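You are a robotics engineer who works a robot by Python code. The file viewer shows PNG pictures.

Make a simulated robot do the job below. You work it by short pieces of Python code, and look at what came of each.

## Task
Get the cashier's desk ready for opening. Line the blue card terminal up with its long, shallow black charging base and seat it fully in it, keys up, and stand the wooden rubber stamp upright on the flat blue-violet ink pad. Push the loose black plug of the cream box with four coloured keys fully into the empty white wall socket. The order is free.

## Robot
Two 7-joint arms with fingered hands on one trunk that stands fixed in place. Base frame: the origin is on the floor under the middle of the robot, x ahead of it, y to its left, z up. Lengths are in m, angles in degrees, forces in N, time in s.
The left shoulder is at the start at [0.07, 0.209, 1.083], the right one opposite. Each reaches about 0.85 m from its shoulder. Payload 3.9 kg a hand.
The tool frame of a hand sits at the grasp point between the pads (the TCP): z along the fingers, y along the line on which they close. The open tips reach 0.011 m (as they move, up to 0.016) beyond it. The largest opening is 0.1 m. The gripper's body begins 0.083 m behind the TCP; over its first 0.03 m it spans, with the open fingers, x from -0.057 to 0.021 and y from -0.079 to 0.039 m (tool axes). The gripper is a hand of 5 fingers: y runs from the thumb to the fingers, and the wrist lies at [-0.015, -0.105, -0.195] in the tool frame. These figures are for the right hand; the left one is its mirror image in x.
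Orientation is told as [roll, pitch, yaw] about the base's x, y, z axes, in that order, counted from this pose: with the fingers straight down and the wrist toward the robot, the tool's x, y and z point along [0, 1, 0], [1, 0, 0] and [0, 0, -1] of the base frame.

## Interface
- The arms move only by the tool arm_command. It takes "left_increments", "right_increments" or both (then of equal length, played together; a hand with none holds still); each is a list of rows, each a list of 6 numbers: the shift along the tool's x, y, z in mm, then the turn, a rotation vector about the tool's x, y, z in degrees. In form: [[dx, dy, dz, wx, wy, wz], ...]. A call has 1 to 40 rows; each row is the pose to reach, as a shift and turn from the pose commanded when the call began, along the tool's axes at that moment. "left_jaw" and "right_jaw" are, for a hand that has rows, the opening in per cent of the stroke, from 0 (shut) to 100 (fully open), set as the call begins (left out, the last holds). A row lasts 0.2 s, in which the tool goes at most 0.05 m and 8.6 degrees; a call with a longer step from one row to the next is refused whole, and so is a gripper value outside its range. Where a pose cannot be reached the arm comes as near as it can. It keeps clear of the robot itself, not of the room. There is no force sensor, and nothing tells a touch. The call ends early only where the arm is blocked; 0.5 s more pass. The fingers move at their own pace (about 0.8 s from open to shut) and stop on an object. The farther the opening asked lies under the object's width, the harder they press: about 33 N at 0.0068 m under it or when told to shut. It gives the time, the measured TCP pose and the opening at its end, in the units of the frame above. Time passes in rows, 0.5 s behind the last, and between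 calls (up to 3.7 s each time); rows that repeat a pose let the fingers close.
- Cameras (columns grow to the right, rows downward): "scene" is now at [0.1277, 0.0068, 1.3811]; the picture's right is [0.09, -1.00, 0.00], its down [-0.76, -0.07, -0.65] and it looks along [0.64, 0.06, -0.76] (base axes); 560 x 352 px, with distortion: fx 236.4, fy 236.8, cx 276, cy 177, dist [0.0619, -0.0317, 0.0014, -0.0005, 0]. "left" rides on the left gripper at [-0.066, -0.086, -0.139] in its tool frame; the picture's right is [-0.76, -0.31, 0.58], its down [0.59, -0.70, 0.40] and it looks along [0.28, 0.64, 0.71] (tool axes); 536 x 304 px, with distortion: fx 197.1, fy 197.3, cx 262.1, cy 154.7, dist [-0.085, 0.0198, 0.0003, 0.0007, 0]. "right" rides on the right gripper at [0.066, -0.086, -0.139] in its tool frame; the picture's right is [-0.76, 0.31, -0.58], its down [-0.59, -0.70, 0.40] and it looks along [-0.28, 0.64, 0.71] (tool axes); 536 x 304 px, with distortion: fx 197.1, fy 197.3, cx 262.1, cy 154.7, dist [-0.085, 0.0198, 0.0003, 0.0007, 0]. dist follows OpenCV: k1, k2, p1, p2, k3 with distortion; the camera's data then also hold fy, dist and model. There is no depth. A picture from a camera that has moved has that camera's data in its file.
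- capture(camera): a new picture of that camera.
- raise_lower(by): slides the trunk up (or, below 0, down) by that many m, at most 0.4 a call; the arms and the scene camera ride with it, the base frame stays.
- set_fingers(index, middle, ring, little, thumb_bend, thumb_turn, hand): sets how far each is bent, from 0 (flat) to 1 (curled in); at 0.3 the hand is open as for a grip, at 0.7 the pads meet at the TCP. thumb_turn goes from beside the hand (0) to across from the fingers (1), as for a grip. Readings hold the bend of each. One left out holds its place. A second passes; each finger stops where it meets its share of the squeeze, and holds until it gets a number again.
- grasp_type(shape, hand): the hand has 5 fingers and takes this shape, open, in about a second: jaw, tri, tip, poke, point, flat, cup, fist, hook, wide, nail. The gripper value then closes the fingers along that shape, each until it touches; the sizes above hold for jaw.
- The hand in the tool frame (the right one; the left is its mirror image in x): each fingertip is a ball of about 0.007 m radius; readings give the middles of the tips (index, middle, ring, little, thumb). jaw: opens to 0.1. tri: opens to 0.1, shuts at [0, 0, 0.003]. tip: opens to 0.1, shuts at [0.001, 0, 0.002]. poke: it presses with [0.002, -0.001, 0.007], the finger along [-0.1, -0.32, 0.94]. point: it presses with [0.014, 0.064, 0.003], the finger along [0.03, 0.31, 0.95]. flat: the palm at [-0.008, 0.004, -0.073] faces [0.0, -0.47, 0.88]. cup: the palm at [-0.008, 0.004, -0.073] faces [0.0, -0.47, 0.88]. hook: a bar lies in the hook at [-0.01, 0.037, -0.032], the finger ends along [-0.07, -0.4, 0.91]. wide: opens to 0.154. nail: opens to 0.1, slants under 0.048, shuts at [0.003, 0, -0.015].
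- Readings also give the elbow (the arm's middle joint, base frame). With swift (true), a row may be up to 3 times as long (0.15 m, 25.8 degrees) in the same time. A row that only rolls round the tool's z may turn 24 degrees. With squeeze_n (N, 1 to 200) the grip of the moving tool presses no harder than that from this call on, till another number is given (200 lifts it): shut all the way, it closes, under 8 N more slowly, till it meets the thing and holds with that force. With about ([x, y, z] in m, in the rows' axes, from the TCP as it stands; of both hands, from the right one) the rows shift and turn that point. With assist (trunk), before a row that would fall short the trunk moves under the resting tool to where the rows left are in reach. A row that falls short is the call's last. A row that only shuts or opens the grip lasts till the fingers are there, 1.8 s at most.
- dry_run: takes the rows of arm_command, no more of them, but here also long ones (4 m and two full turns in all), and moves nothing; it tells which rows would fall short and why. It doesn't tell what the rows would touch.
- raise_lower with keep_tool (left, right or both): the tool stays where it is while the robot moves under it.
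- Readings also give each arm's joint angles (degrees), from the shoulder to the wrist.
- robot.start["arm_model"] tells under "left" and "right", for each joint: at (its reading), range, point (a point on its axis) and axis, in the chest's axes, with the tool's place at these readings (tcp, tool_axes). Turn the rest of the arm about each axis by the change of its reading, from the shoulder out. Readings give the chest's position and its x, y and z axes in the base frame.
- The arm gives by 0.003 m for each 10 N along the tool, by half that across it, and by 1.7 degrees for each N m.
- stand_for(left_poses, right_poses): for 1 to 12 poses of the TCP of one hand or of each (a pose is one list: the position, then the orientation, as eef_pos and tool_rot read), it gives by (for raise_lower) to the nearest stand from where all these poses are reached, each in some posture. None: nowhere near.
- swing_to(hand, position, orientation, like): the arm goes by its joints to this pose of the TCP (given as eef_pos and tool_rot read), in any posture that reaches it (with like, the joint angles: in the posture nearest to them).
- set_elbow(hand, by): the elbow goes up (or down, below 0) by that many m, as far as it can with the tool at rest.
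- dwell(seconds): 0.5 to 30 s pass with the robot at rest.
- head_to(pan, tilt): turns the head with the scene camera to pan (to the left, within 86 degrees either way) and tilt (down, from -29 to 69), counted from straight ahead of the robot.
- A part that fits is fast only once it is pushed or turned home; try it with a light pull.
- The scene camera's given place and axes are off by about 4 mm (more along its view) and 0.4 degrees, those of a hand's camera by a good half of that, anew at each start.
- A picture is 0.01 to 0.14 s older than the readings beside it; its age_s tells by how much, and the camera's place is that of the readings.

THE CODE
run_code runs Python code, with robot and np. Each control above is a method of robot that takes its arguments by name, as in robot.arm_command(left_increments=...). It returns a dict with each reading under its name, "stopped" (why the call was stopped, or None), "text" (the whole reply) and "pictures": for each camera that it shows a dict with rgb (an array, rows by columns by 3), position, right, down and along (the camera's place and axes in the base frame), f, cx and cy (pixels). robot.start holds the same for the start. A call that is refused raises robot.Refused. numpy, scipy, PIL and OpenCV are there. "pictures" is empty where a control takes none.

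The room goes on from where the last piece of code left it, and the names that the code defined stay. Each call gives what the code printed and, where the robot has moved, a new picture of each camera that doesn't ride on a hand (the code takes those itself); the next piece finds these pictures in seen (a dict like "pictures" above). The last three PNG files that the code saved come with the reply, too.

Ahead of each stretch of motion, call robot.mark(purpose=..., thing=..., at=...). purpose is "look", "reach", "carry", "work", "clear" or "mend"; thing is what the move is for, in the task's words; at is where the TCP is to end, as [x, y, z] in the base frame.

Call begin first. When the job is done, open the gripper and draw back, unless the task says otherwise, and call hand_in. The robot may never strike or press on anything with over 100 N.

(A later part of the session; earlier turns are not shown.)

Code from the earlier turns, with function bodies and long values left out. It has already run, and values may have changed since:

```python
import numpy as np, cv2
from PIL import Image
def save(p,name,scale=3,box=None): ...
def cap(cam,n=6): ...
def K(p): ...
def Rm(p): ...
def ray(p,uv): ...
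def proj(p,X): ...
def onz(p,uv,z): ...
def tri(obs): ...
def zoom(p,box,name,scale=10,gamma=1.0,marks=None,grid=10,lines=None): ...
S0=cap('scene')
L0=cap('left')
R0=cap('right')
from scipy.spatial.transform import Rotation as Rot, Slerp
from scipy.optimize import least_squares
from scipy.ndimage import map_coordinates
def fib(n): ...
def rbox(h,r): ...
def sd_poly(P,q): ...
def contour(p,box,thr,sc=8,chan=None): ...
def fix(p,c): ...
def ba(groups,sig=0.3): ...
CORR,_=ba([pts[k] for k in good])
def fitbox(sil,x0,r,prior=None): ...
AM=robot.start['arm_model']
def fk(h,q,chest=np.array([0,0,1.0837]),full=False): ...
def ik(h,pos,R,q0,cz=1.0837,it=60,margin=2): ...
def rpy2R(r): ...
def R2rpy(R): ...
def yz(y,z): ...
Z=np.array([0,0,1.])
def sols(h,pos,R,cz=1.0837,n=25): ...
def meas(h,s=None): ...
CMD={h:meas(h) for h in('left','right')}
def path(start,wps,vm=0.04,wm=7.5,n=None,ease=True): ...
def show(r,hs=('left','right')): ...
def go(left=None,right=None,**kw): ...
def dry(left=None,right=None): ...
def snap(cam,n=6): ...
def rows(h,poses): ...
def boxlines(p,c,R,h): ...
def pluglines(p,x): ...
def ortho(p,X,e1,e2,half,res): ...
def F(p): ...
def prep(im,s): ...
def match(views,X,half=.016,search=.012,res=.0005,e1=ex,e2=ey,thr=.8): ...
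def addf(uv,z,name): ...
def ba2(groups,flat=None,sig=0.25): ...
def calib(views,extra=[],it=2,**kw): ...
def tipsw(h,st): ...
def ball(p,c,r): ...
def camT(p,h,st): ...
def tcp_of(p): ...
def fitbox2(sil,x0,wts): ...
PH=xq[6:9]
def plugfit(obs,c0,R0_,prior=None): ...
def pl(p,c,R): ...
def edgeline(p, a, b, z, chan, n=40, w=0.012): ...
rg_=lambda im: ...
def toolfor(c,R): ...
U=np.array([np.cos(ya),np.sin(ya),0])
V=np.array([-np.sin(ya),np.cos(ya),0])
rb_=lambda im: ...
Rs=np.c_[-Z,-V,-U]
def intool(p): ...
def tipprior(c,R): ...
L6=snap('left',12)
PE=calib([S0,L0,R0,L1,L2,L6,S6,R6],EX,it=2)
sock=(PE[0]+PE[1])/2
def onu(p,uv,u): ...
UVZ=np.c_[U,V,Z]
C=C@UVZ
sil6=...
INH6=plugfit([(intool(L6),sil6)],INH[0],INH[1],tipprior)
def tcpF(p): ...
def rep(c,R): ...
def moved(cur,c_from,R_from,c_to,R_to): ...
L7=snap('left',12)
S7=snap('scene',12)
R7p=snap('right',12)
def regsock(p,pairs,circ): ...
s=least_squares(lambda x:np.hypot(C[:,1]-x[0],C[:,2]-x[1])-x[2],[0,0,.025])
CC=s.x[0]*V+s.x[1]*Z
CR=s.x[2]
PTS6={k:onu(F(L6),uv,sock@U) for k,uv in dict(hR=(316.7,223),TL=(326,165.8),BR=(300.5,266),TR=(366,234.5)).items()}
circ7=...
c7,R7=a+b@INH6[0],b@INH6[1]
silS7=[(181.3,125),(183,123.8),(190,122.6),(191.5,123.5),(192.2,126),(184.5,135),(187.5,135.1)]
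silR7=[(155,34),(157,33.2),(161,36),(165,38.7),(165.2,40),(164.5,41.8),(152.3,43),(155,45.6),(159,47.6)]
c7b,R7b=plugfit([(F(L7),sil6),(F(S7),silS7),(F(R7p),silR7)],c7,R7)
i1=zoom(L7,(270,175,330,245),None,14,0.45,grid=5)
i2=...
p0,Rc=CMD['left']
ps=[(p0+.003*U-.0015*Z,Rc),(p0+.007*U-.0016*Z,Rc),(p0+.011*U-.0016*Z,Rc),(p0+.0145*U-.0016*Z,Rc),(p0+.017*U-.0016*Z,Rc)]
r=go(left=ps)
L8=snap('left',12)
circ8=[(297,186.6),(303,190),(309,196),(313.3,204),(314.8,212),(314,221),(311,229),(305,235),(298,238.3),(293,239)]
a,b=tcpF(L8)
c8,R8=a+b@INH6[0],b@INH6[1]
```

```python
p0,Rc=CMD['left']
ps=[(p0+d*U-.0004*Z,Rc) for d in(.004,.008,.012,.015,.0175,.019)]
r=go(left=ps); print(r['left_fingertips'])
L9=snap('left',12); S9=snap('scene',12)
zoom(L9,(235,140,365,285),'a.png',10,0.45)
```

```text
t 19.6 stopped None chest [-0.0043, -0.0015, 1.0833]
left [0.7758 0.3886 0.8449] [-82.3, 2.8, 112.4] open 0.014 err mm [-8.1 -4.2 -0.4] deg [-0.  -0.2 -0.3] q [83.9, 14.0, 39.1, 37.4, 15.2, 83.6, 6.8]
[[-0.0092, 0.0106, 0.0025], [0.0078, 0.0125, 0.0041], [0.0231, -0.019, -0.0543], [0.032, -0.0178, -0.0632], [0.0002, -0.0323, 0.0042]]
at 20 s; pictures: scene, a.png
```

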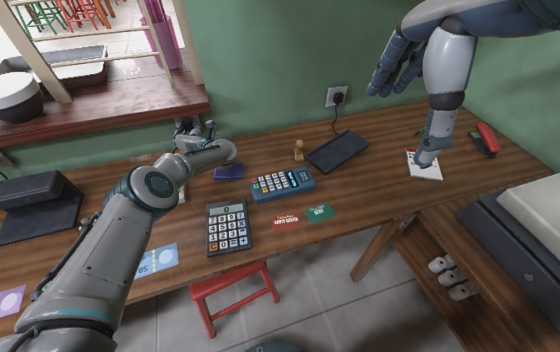

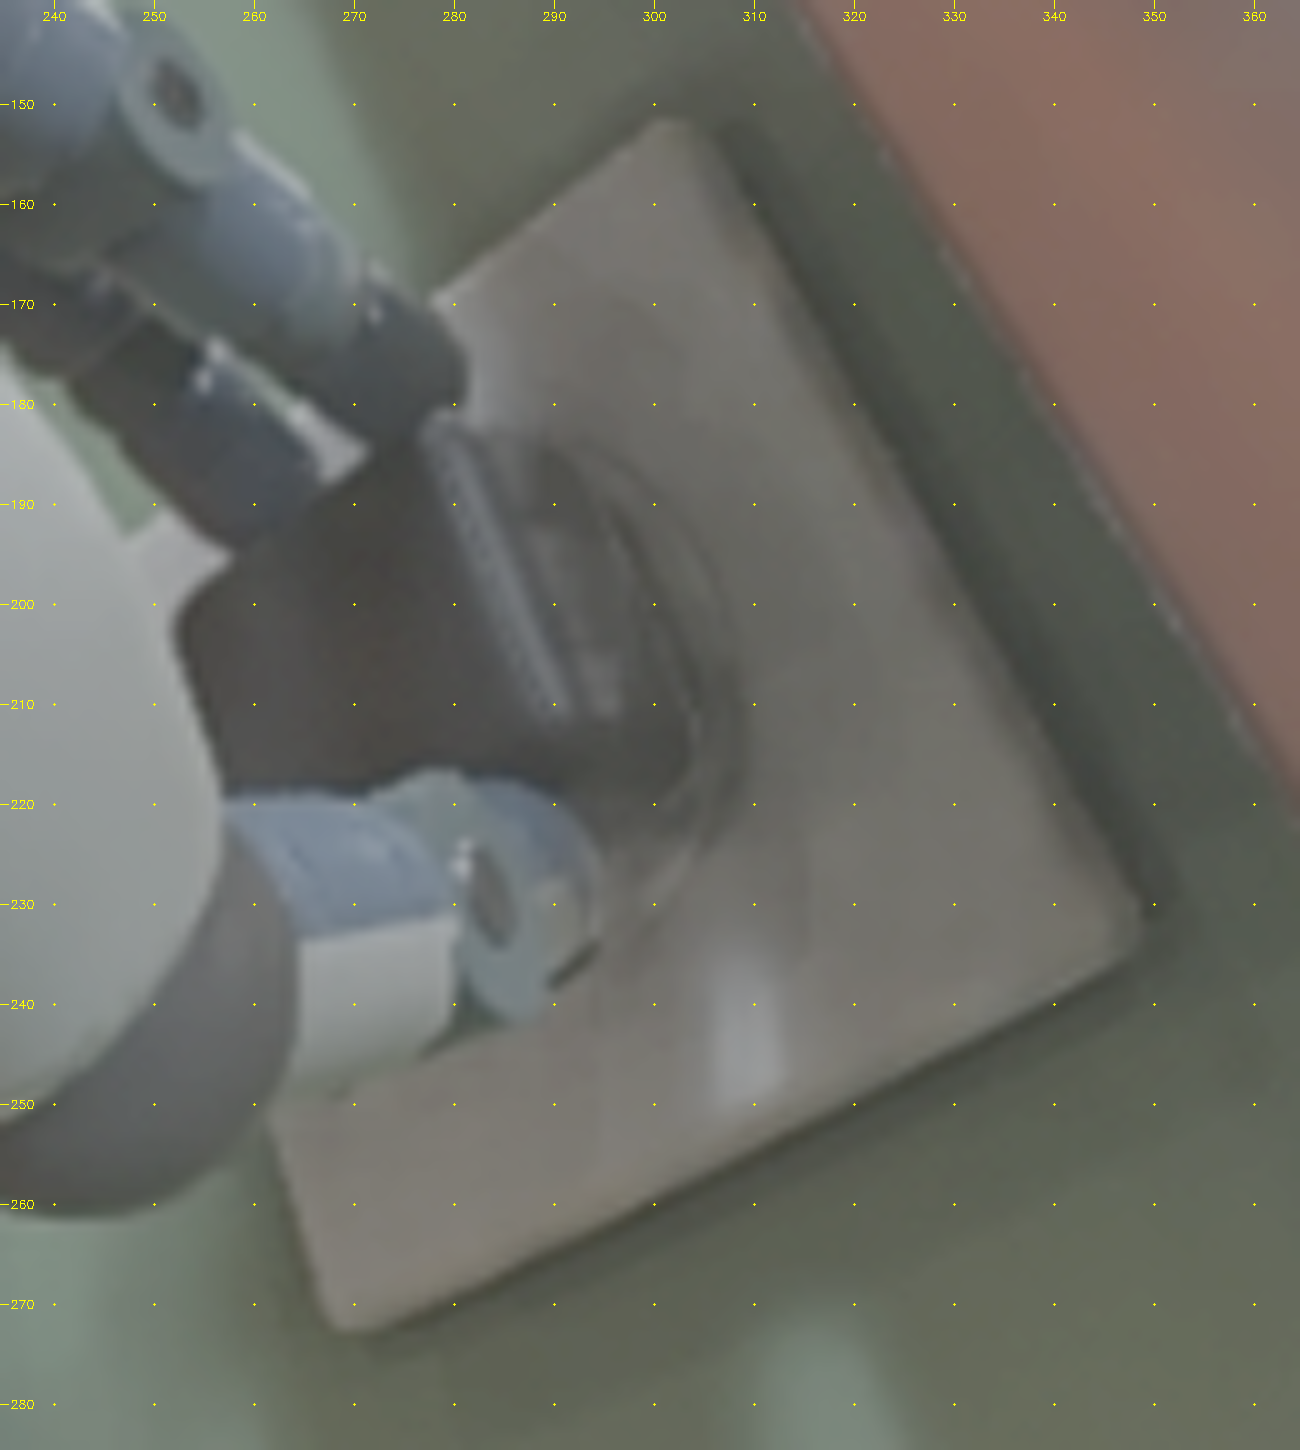

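```python
def edgepts(p,a,b,n=12,w=3.0,gam=.5):
    a=np.array(a,float);b=np.array(b,float);d=(b-a)/np.linalg.norm(b-a);nn=np.array([-d[1],d[0]]);g=(p['rgb'].astype(float)[...,0]/255)**gam;out=[]
    for s in np.linspace(0,1,n):
        o=np.linspace(-w,w,61);P=a+(b-a)*s+np.outer(o,nn);v=map_coordinates(g,[P[:,1],P[:,0]],order=3);out.append(P[np.abs(np.gradient(v)).argmax()])
    return np.array(out)
EDG={'L6':(L6,[((298,186.7),(322,168.3)),((292,242),(299,261)),((310,263),(358,239)),((333,174),(362,224))]),
'L7':(L7,[((290,180),(312,162.5)),((280,249),(286,266)),((297,267.5),(352,239.5)),((323,168),(356,225))]),
'L8':(L8,[((284,174),(304,158)),((271.5,253),(275.5,267)),((286,269),(346,239.5)),((314,162),(350,224))]),
'L9':(L9,[((281,167),(298,153.5)),((262.5,254),(266.3,268)),((278,270.5),(340,239)),((309,159),(344,223))])}
EP={k:[edgepts(p,a,b) for a,b in e] for k,(p,e) in EDG.items()}
def plate(p,E): return [((np.array([onu(p,uv,sock@U) for uv in e])-sock)@UVZ)[:,[1,2,1,2][i]] for i,e in enumerate(E)]
ref=[np.median(v) for v in plate(F(L6),EP['L6'])]; print(ref)
for k in('L7','L8','L9'):
    p=EDG[k][0]
    def res(d):
        q=fix(fix(p,CORR['left']),d); return np.concatenate([d[:3]/.002,d[3:]/np.radians(.1)]+[(v-r_)/.0005 for v,r_ in zip(plate(q,EP[k]),ref)])
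    s=least_squares(res,np.zeros(6),x_scale=1e-3,loss='soft_l1'); p['d']=s.x
    a,b=tcpF(p); print(k,s.x[:3]*1000,np.sqrt(np.mean(s.fun**2))); rep(a+b@INH6[0],b@INH6[1])
i1=zoom(L9,(245,170,320,245),None,12,0.3,grid=5); i2=zoom(L9,(245,170,320,245),None,12,0.3,grid=5,lines=pl(F(L9),sock-PH[2]*U,Rs))
Image.fromarray(np.hstack([i1,i2])).save('a.png')
```

```text
[np.float64(0.04049631338660928), np.float64(-0.03910400001614589), np.float64(-0.04250498054361215), np.float64(0.04305297654095763)]
L7 [-0.0622 -0.0208 -0.1837] 0.6902201051248812
plug centre [-40.2   0.3   0.5] pin tips [-10.1  -0.    0.9] rot about UVZ [ 0.3 -0.8 -0.5]
L8 [-0.758   0.6732 -0.3089] 0.4268604471946751
plug centre [-23.9   0.2  -0. ] pin tips [ 6.2 -0.1  0.5] rot about UVZ [ 0.2 -1.  -0.6]
L9 [-0.6854 -0.6268  0.6421] 0.39152706416597466
plug centre [-11.    0.3  -0.3] pin tips [19.1 -0.1  0.3] rot about UVZ [ 0.1 -1.1 -0.7]
solution.py:74: UserWarning: Gimbal lock detected. Setting third angle to zero since it is not possible to uniquely determine all angles.
at 20 s; pictures: a.png
```

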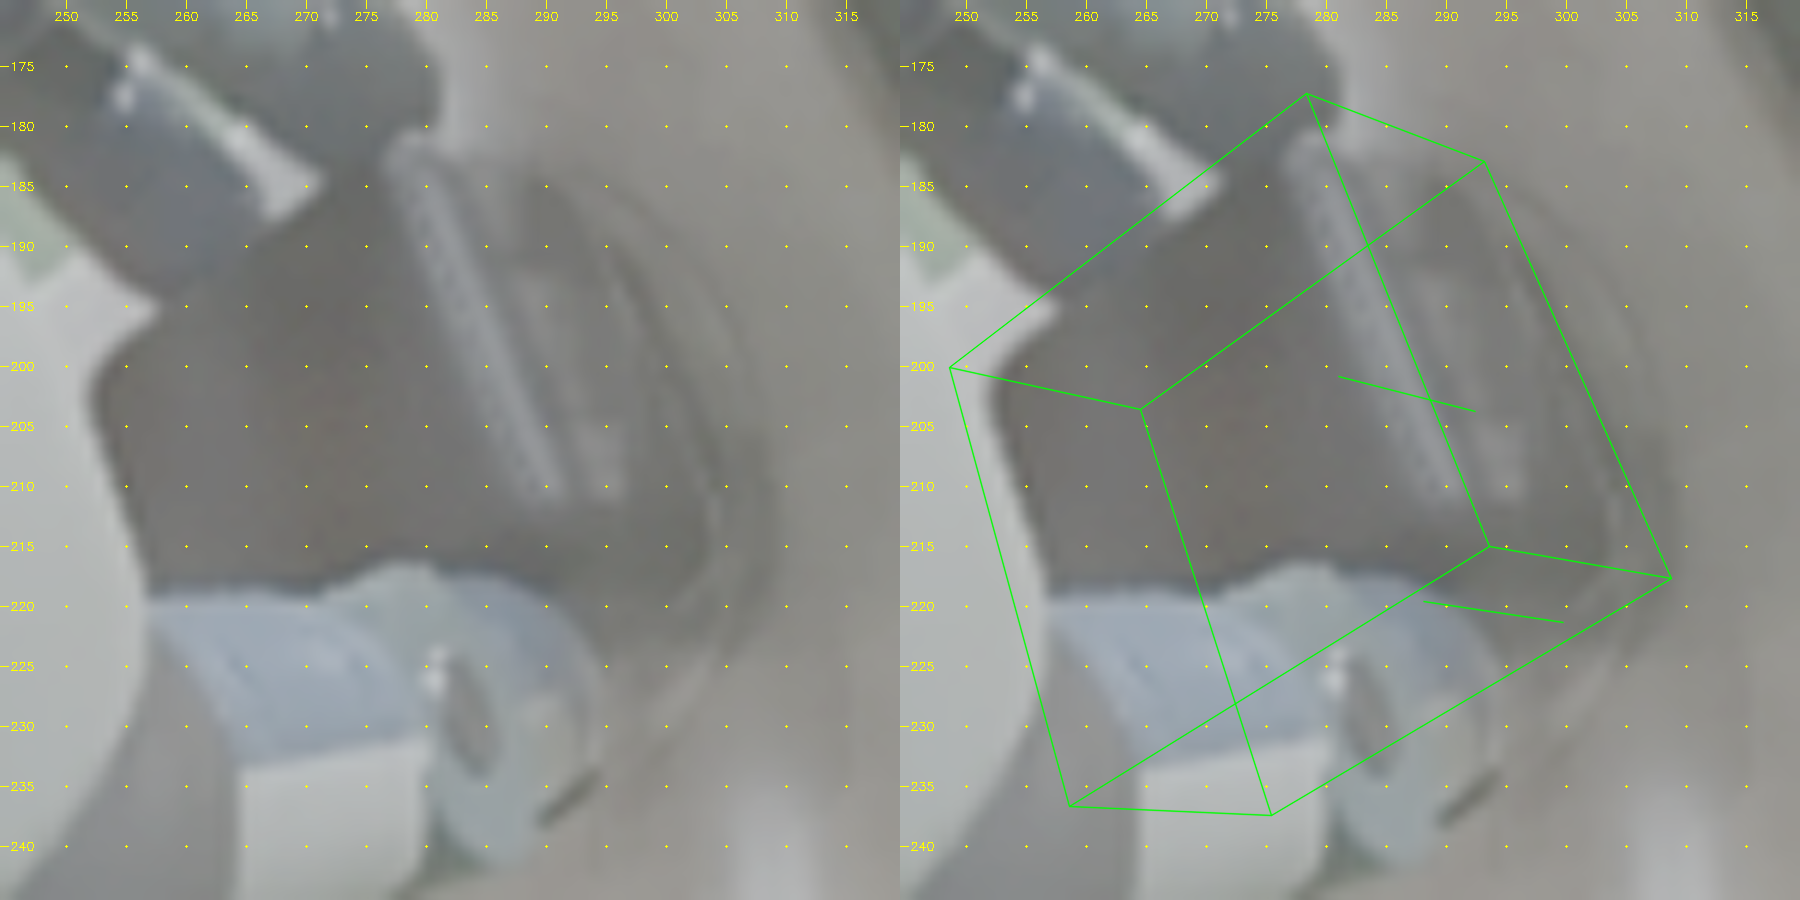

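```python
p0,Rc=CMD['left']
r=go(left=[(p0+d*U,Rc) for d in(.002,.004)]); print(r['left_fingertips'])
L10=snap('left',12)
E10=[edgepts(L10,a,b) for a,b in EDG['L9'][1]]
def regplate(p,E):
    def res(d):
        q=fix(fix(p,CORR['left']),d); return np.concatenate([d[:3]/.002,d[3:]/np.radians(.1)]+[(v-r_)/.0005 for v,r_ in zip(plate(q,E),ref)])
    s=least_squares(res,np.zeros(6),x_scale=1e-3,loss='soft_l1'); p['d']=s.x
    a,b=tcpF(p); print(s.x[:3]*1000,np.sqrt(np.mean(s.fun**2))); rep(a+b@INH6[0],b@INH6[1])
regplate(L10,E10)
i1=zoom(L9,(245,145,355,280),None,8,0.35); i2=zoom(L10,(245,145,355,280),None,8,0.35)
Image.fromarray(np.hstack([i1,i2])).save('a.png')
```

```text
t 20.3 stopped None chest [-0.0052, -0.0001, 1.0837]
left [0.776  0.389  0.8458] [-82.2, 2.9, 112.3] open 0.0141 err mm [-11.6  -5.3   0.5] deg [-0.1 -0.1 -0.4] q [83.3, 13.6, 39.4, 36.0, 15.6, 82.9, 6.6]
[[-0.0092, 0.0106, 0.0025], [0.0078, 0.0125, 0.0041], [0.0231, -0.019, -0.0543], [0.032, -0.0178, -0.0632], [0.0002, -0.0323, 0.0042]]
[-0.6424 -0.6653  0.7285] 0.4329420276465563
plug centre [-10.3   0.1  -0.2] pin tips [19.8 -0.2  0.4] rot about UVZ [-0.1 -1.1 -0.7]
at 20 s; pictures: scene, a.png
```

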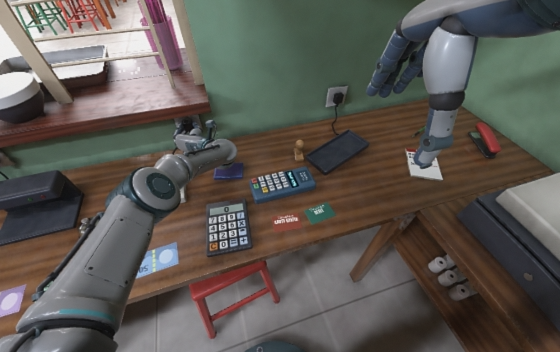

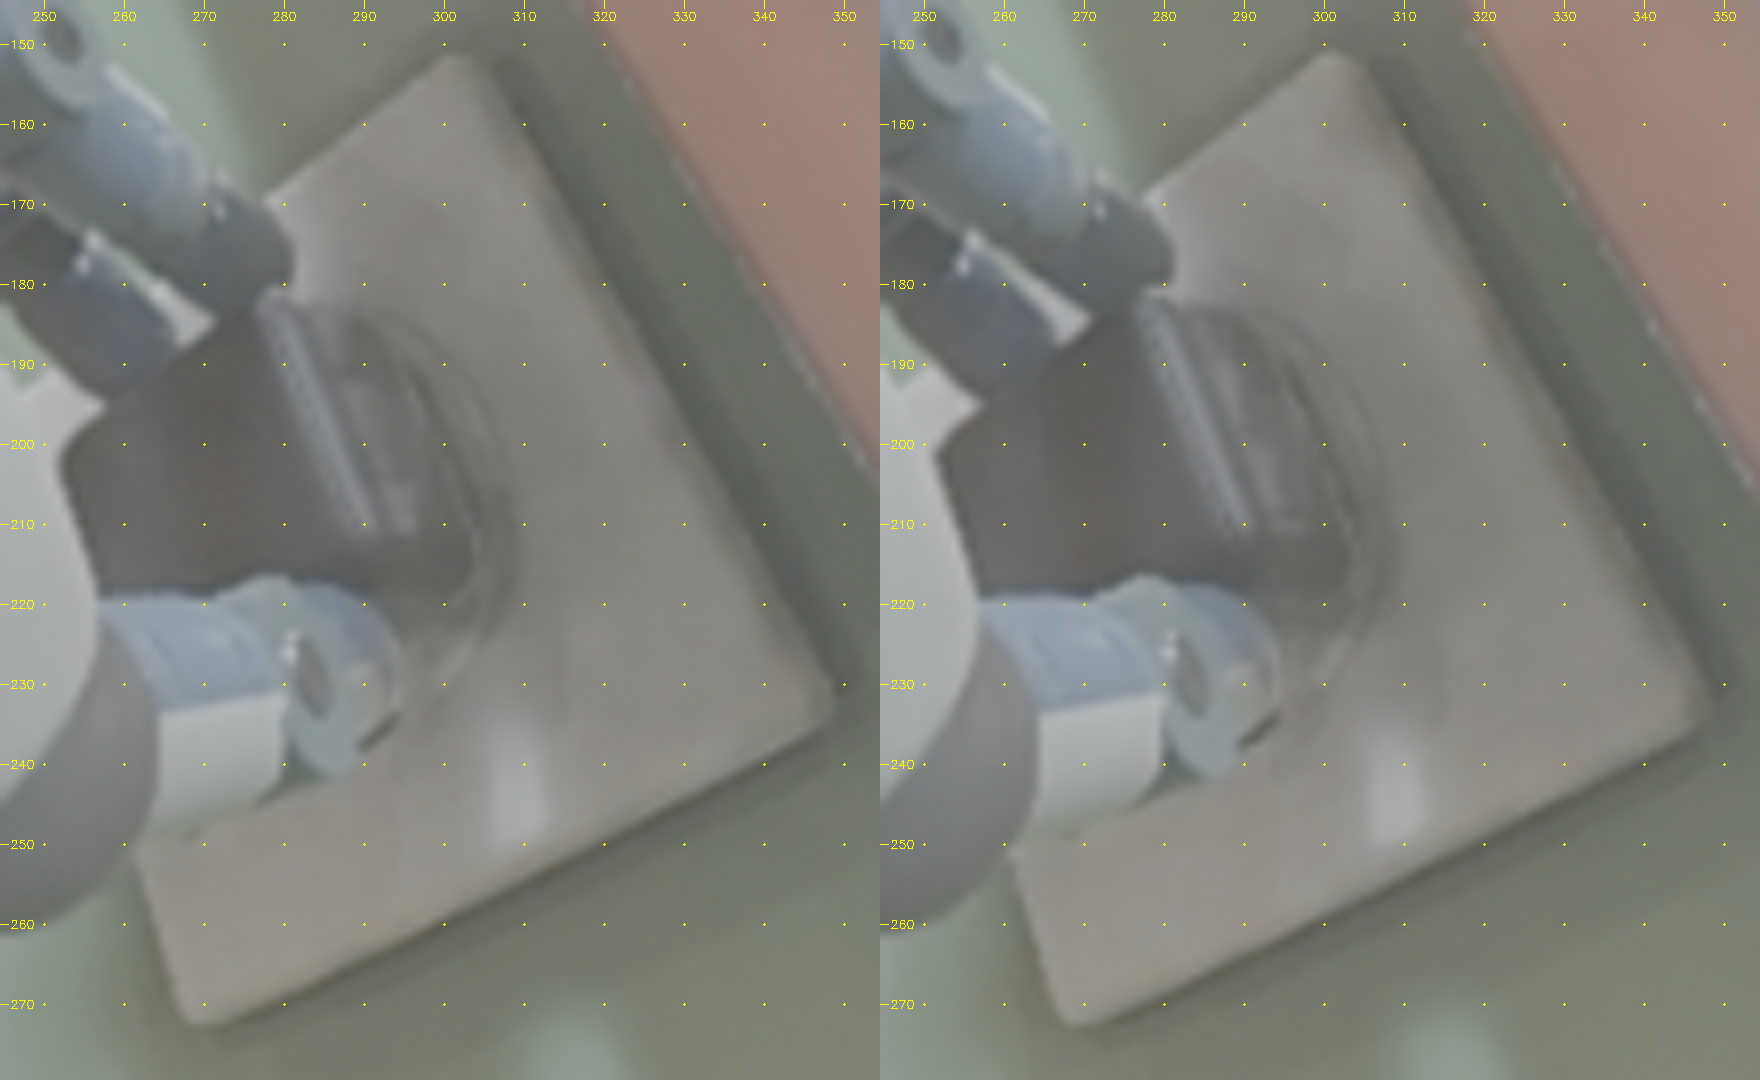

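```python
p0,Rc=CMD['left']
r=go(left=[(p0-d*U,Rc) for d in(.006,.011,.0138)])
L11=snap('left',12)
regplate(L11,[edgepts(L11,a,b) for a,b in EDG['L9'][1]])
i1=zoom(L10,(245,145,355,280),None,8,0.35); i2=zoom(L11,(245,145,355,280),None,8,0.35)
Image.fromarray(np.hstack([i1,i2])).save('a.png')
```

```text
t 21.2 stopped None chest [-0.001, 0.0003, 1.0837]
left [0.7742 0.3883 0.8461] [-82.3, 2.6, 112.3] open 0.0137 err mm [-0.6 -0.8  0.8] deg [ 0.2 -0.1 -0.4] q [85.6, 14.9, 38.3, 40.7, 14.6, 85.3, 7.2]
[-0.5787  0.4847 -0.2811] 0.38549132007123854
plug centre [-11.6   0.4  -0.4] pin tips [18.5  0.1  0.1] rot about UVZ [ 0.3 -1.  -0.6]
at 21 s; pictures: scene, a.png
```

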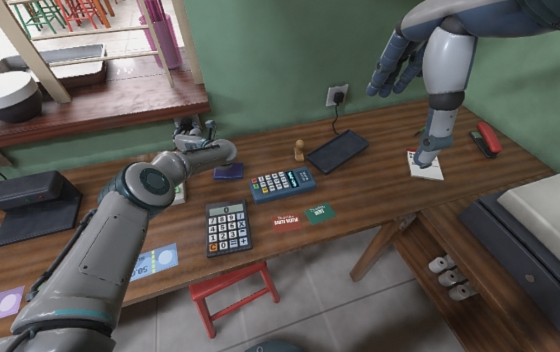

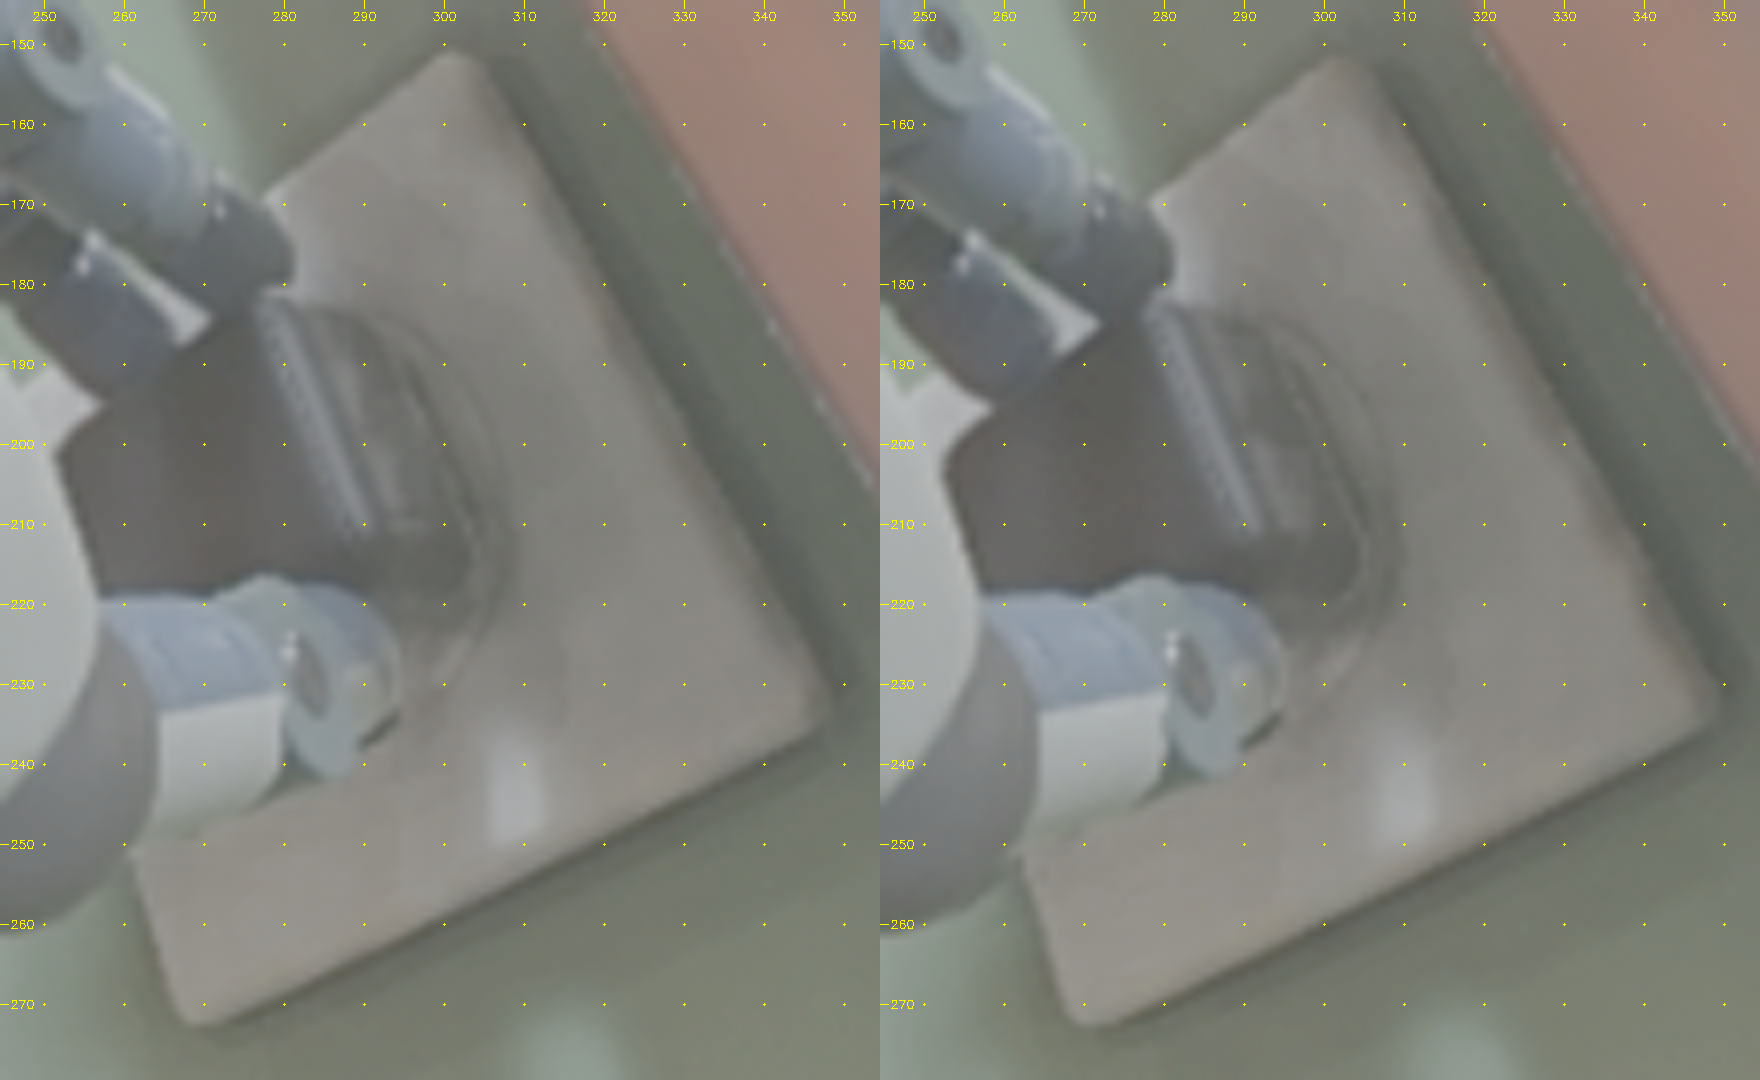

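```python
p0,Rc=CMD['left']
back=p0-.075*U+.018*Z
robot.mark(purpose='clear',thing='loose black plug',at=[float(v) for v in back])
r=go(left=[(p0,Rc),(p0,Rc)]+path((p0,Rc),[(p0-.03*U+.002*Z,Rc),(back,Rc)],vm=.025),left_jaw=65); print(r['left_fingertips'])
L12=snap('left',12); save(L12,'l.png',3)
i1=zoom(L12,(275,160,375,275),None,8,0.35); i2=zoom(L12,(275,160,375,275),None,8,0.35,lines=pl(F(L12),sock-PH[2]*U,Rs))
Image.fromarray(np.hstack([i1,i2])).save('a.png')
```

```text
t 24.3 stopped None chest [-0.0008, 0.0005, 1.0837]
left [0.705  0.3605 0.863 ] [-82.2, 2.6, 112.6] open 0.0667 err mm [-0.5  0.  -0.3] deg [ 0.1  0.  -0.1] q [101.5, 20.8, 30.4, 74.4, 9.7, 102.8, 11.9]
[[-0.0092, 0.039, 0.004], [0.0089, 0.0404, 0.0037], [0.0238, -0.0172, -0.042], [0.0319, -0.0155, -0.0494], [-0.0003, -0.0402, 0.0026]]
at 24 s; pictures: scene, l.png, a.png
```

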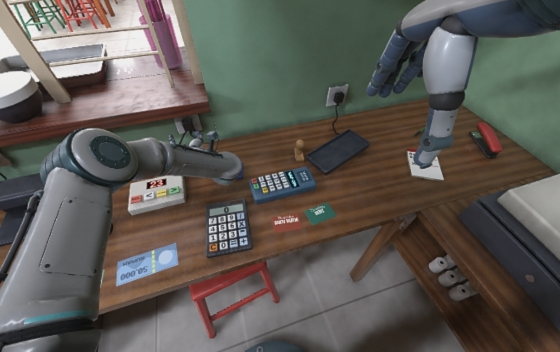

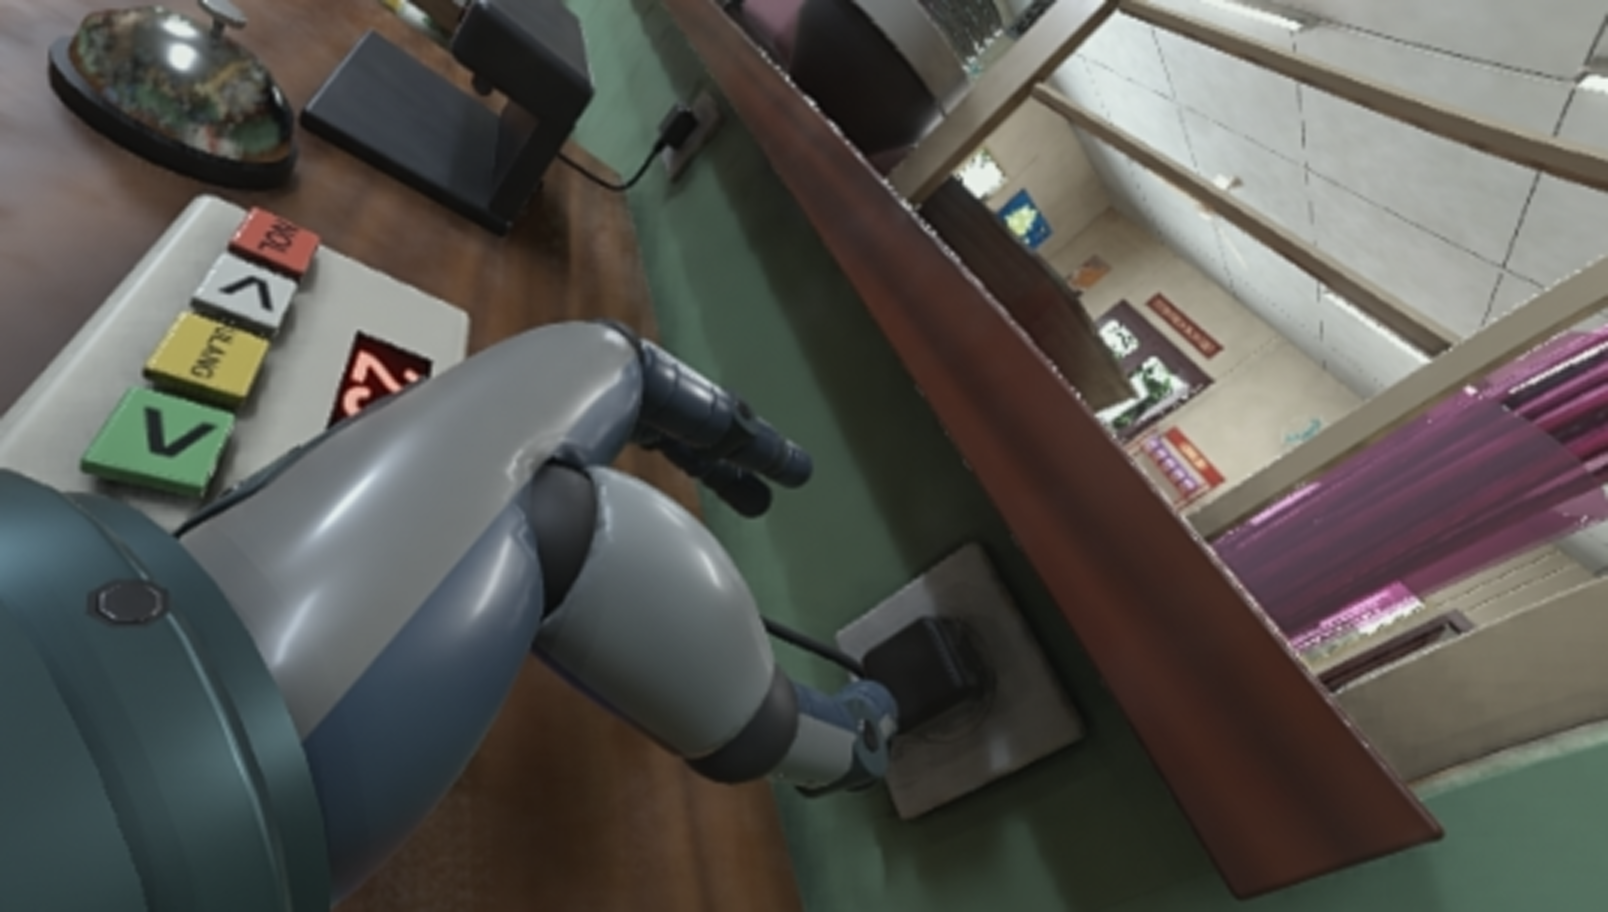

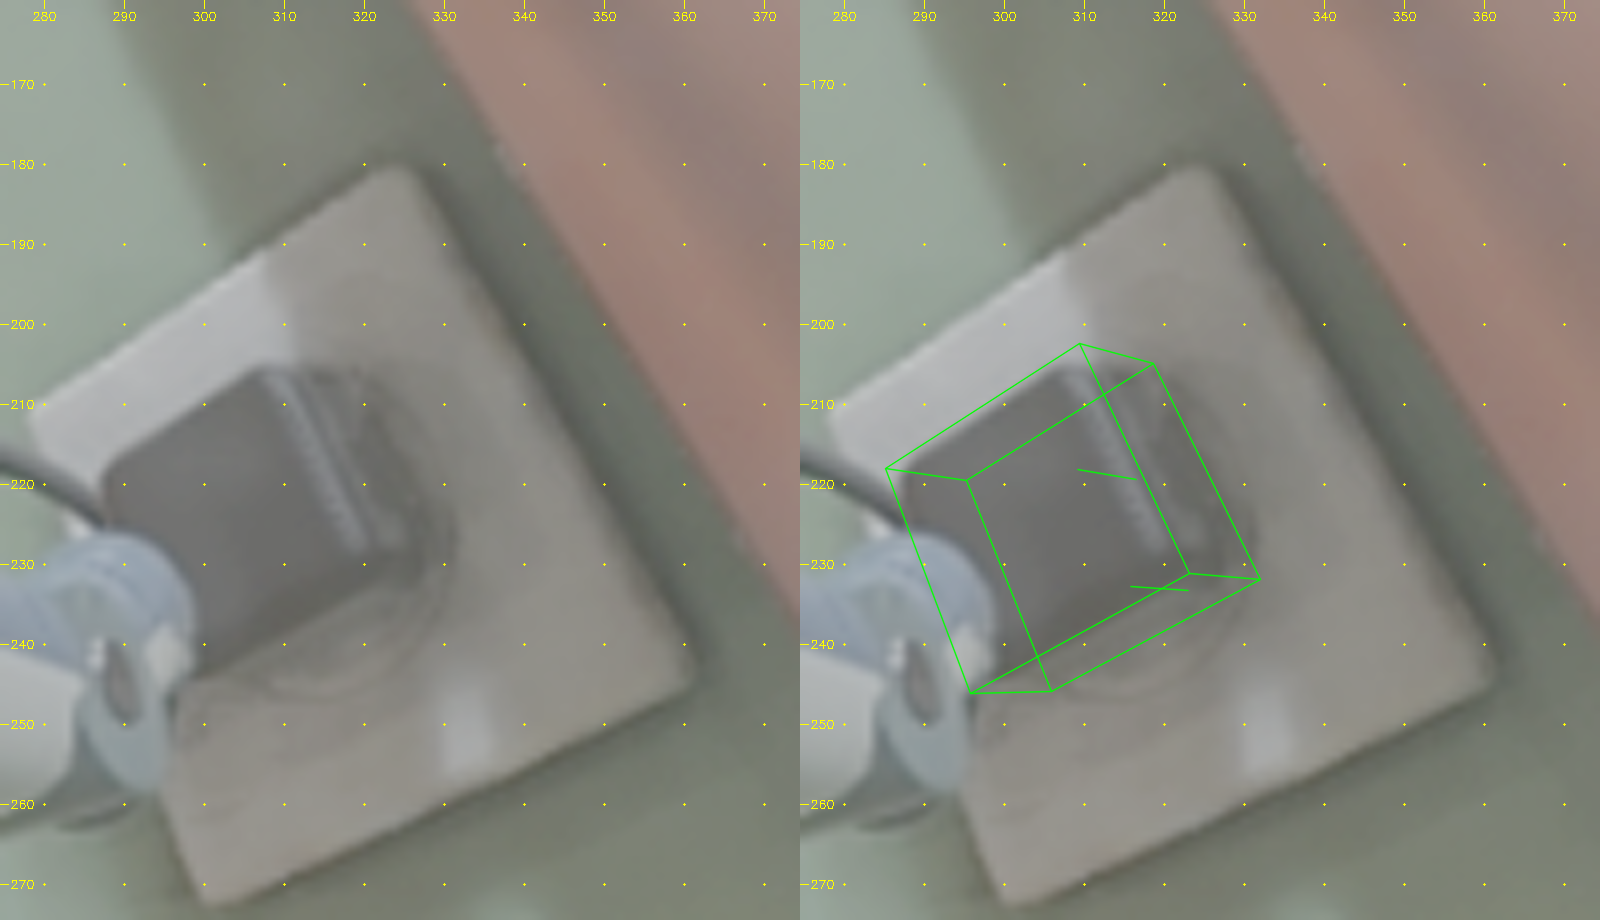

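```python
DZ=.7418
def fitup(sil,x0,r,z0=None,name=''):
    # upright box on the desk: x,y,yaw,half length,half width,top z
    z0=DZ if z0 is None else z0
    def geo(x): return np.array([x[0],x[1],(x[5]+z0)/2]),Rot.from_euler('z',x[2]).as_matrix(),np.array([x[3],x[4],(x[5]-z0)/2])
    def res(x):
        c,R,h=geo(x); Vv=rbox(h,r)@R.T+c
        return np.concatenate([sd_poly(proj(F(p),Vv),np.array(q,float)) for p,q in sil])
    s=least_squares(res,x0,x_scale=[1e-3,1e-3,.01,1e-3,1e-3,1e-3],loss='soft_l1',f_scale=.4)
    x=s.x; print(name,'xy',x[:2],'yaw',round(np.degrees(x[2]),2),'size',2*x[3:5],'top',round(x[5],4),'h',round(x[5]-z0,4),'rms',np.sqrt(np.mean(s.fun**2)).round(2))
    return x,geo(x)
silT=[(S0,[(249,181),(250.5,179),(290,169.5),(305.5,165.8),(308,168),(315.8,182.5),(315,188.5),(290,195.3),(258,204),(254.5,202),(249.3,185)]),
(L0,[(427.3,169),(445,151.5),(470,127),(489,109),(494,109.5),(520,118),(535,122.5),(535,130),(500,160),(465,191.5),(459,193.8),(445,185),(428.5,174)]),
(R0,[(167.8,120.8),(162,130),(156.3,140),(156.7,143.5),(180,155),(212,169),(216,166.5),(222.3,149),(221.5,147),(210,141.7)])]
xT,gT=fitup(silT,[.61,.03,np.radians(-70),.09,.04,.78],.005,name='terminal')
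silB=[(S0,[(306.3,155),(327,142),(348.8,128.6),(360,135.7),(370,142.5),(368,146.5),(347,160.5),(325.3,175.2),(315,167),(306.3,159)]),
(L0,[(468.3,94),(484,58),(499.5,23),(503,21.3),(520,18.7),(535,16.3),(468.8,98.7),(500,101.3),(527,103.3),(532,100),(535.5,95)]),
(R0,[(229.3,141),(231,139),(250,143.2),(263,146),(229.8,155),(230.5,165.5),(255,168),(277,170.2),(280.3,168.5),(279.7,162)])]
xB,gB=fitup(silB,[.79,-.17,np.radians(-48),.11,.05,.765],.002,name='base')
silP=[(S0,[(214.8,162.3),(228,162),(242.5,161.8),(242.6,170),(242,177.8),(228,178.8),(213.5,179.4),(212.8,177)]),
(L0,[(361.3,167.8),(376,158.4),(391.3,149.3),(399.5,158),(407.8,167.5),(391,177.5),(375,186.8),(368,177.5)]),
(R0,[(157.2,84.3),(168,93.5),(178.8,102.8),(173,109),(166.5,113.8),(155,104.8),(143.3,95),(150,88.7)])]
xP,gP=fitup(silP,[.67,.22,np.radians(-80),.047,.033,.755],.001,name='pad')
silS=[(S0,[(293.6,147),(294.2,154),(295.8,160.3),(300,160.3),(303.8,159.3),(302.8,154)]),(L0,[(439.2,95.5),(446,89.7),(440.3,99),(448,104),(457,109),(463,105.5),(469,101),(463,96.7)]),(R0,[(220.3,137),(224.3,131.5),(228.3,126.3),(223.5,139.5),(226.5,140.8),(229.7,137)])]
xS,gS=fitup(silS,[.772,-.0217,np.radians(5),.027,.014,.76],.001,name='stamp block')
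al=lambda p:sum([boxlines(F(p),*g) for g in(gT,gB,gP,gS)],[])+ball(F(p),PE[2],.0155)
zoom(S0,(205,115,380,210),'a.png',9,0.7,lines=al(S0)); zoom(L0,(355,0,536,205),'b.png',6,0.6,lines=al(L0))
```

```text
terminal xy [0.6166 0.0293] yaw -66.87 size [0.2072 0.0848] top 0.7733 h 0.0315 rms 0.29
base xy [ 0.8005 -0.1692] yaw -46.51 size [0.2373 0.1037] top 0.7659 h 0.0241 rms 0.39
pad xy [0.6698 0.2246] yaw -81.32 size [0.0991 0.0669] top 0.7552 h 0.0134 rms 0.19
stamp block xy [ 0.7746 -0.0215] yaw 10.51 size [0.0595 0.0292] top 0.7572 h 0.0154 rms 0.34
at 24 s; pictures: a.png, b.png
```

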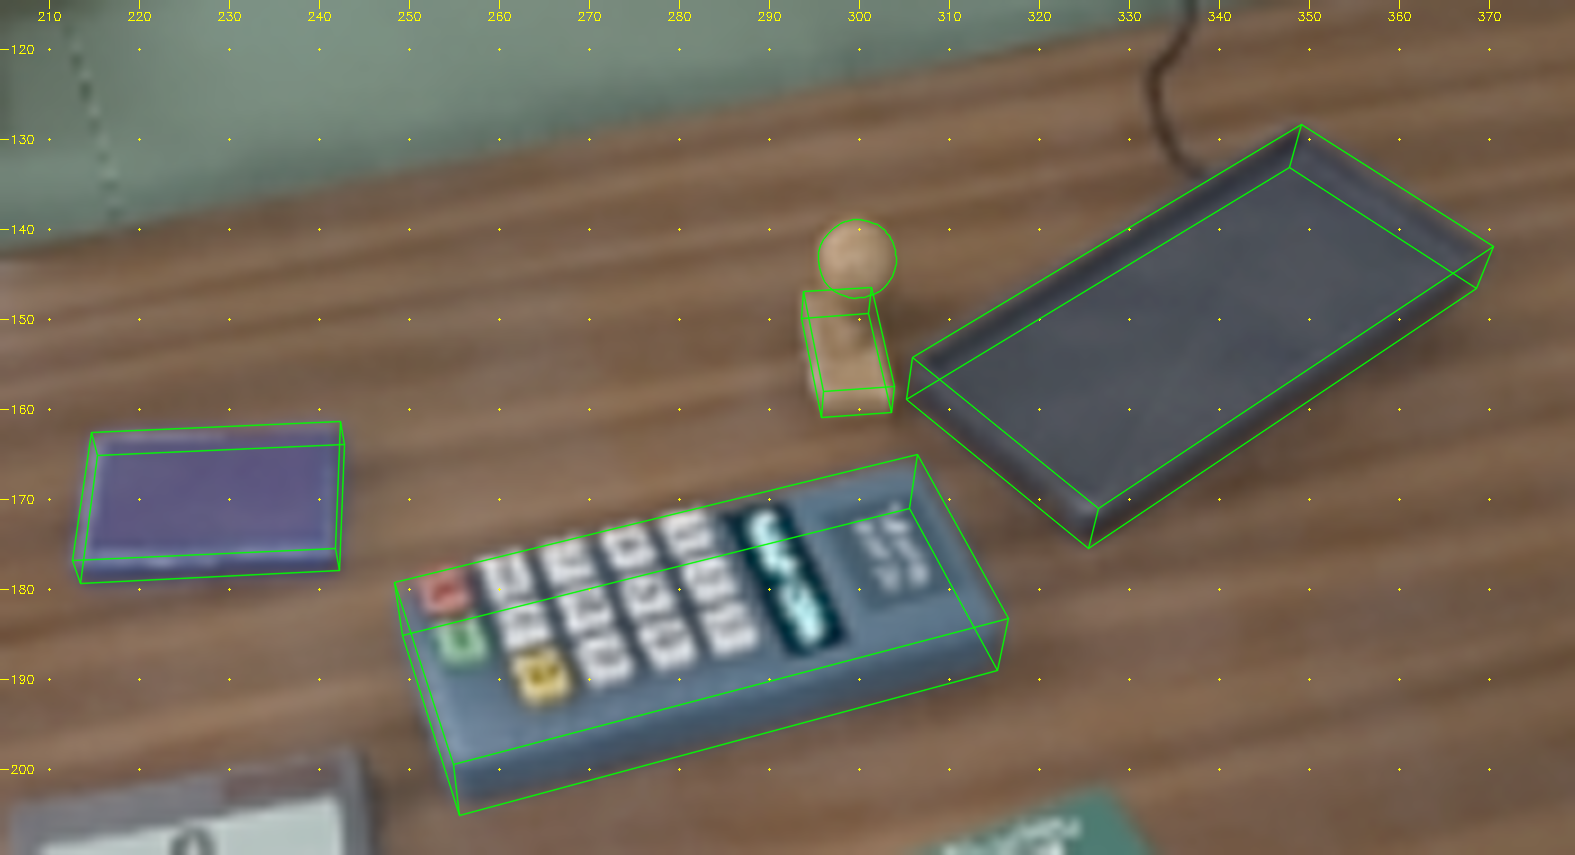

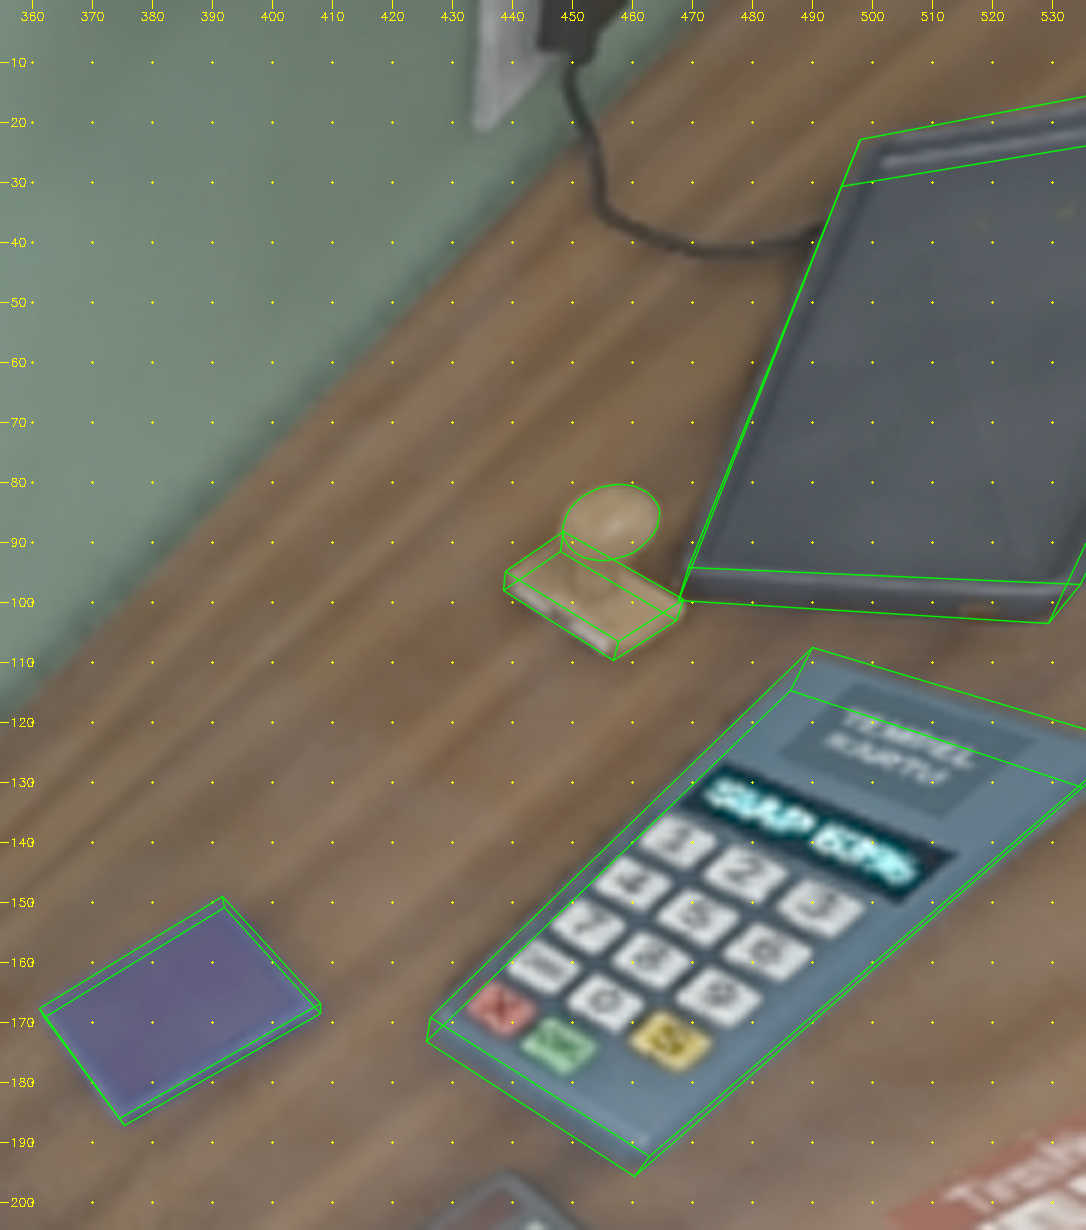

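```python
knob=np.array([.773,-.0216,.8033])
def down(yaw): return rpy2R([0,0,yaw])
ys=8.
off=np.array([-.002,-.001,0.0])      # knob centre in the tool frame
gs=knob-down(ys)@off
pres=(gs+np.array([-.008,0,.07]),down(ys))
rp=path(CMD['right'],[(np.array([.60,-.06,1.04]),down(ys+2)),pres],vm=.043)
p0,Rc=CMD['left']
park=(np.array([.53,.52,1.0]),Rot.from_rotvec([0,0,.15]).as_matrix()@Rot.from_rotvec(V*np.radians(15)).as_matrix()@Rc)
lp=path(CMD['left'],[(p0-.05*U+.06*Z+.03*V,Rc),park],vm=.035)
print(len(rp),len(lp))
r=dry(left=lp,right=rp)
yp=ys+88
pad=np.array([.6698,.2246,knob[2]+.0134])
seq=[pres,(gs,down(ys)),(gs+[0,0,.06],down(ys+5)),((gs+pad)/2+[0,0,.07],down(ys+45)),(pad+[0,0,.04],down(yp)),(pad,down(yp)),(pad+[0,0,.07],down(yp)),(np.array([.6166,.0293,.86]),down(23)),(np.array([.6166,.0293,.765]),down(23)),(np.array([.70,-.06,.83]),down(33)),(np.array([.80,-.169,.82]),down(43.5)),(np.array([.80,-.169,.775]),down(43.5))]
r=dry(right=rp[3::4]+seq)
q=AM['right']['at']
for p,R in rp[3::4]+seq:
    q,e=ik('right',p,R,q); print(p,np.round(q),round(e,4))
```

```text
15 11
every row is in reach
left fingertips at the last pose, as now bent (base frame): [[0.515, 0.557, 1.004], [0.509, 0.553, 0.987], [0.499, 0.48, 0.994], [0.489, 0.475, 0.988], [0.553, 0.487, 1.0]]
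right fingertips at the last pose, as now bent (base frame): [[0.82, -0.005, 0.875], [0.825, -0.021, 0.871], [0.827, -0.038, 0.875], [0.825, -0.053, 0.896], [0.709, -0.026, 0.872]]
right hand would fall short: row 6, 7, 8, 9, 10, 11, 13, 14, 15 (row 6: joint 7 at its end (1 is at the shoulder); short by 0.02 m and 2.0 degrees; no clear posture reaches the last pose from here; with assist the robot looks for a place from which the rows are in reach)
right fingertips at the last pose, as now bent (base frame): [[0.837, -0.125, 0.777], [0.85, -0.136, 0.773], [0.862, -0.149, 0.777], [0.869, -0.162, 0.798], [0.759, -0.207, 0.774]]
[ 0.4622 -0.0856  1.1479] [ 122.   48.  101.  112.   56.  113. -162.] 0.0
[ 0.5926 -0.0615  1.0463] [ 107.   38.   95.   96.   49.   94. -159.] 0.0
[ 0.712  -0.0341  0.9328] [  93.   20.   93.   65.   47.   77. -161.] 0.0002
[ 0.7657 -0.0195  0.8733] [  87.    3.   94.   34.   51.   66. -170.] 0.0002
[ 0.7737 -0.0195  0.8033] [  86.   -5.   66.   21.   84.   50. -170.] 0.0025
[ 0.7737 -0.0195  0.8633] [  97.    2.   61.   35.   90.   51. -170.] 0.0089
[0.7218 0.1026 0.88  ] [ 101.   11.   69.   64.   76.   39. -170.] 0.1045
[0.6698 0.2246 0.8567] [ 110.    3.   54.   72.   76.   12. -170.] 0.234
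[0.6698 0.2246 0.8167] [ 107.    0.   51.   69.   76.   10. -170.] 0.2229
[0.6698 0.2246 0.8867] [ 113.    5.   56.   74.   76.   14. -170.] 0.243
[0.6166 0.0293 0.86  ] [ 114.   18.   55.   88.   71.   45. -136.] 0.0001
[0.6166 0.0293 0.765 ] [ 104.   14.   50.   84.   60.   37. -124.] 0.0
[ 0.7  -0.06  0.83] [ 105.   24.   55.   73.   90.   35. -170.] 0.0215
[ 0.8   -0.169  0.82 ] [ 112.   23.   30.   65.  104.   12. -170.] 0.1568
[ 0.8   -0.169  0.775] [ 107.   22.   31.   62.  104.    9. -170.] 0.1486
at 24 s; pictures: scene
```

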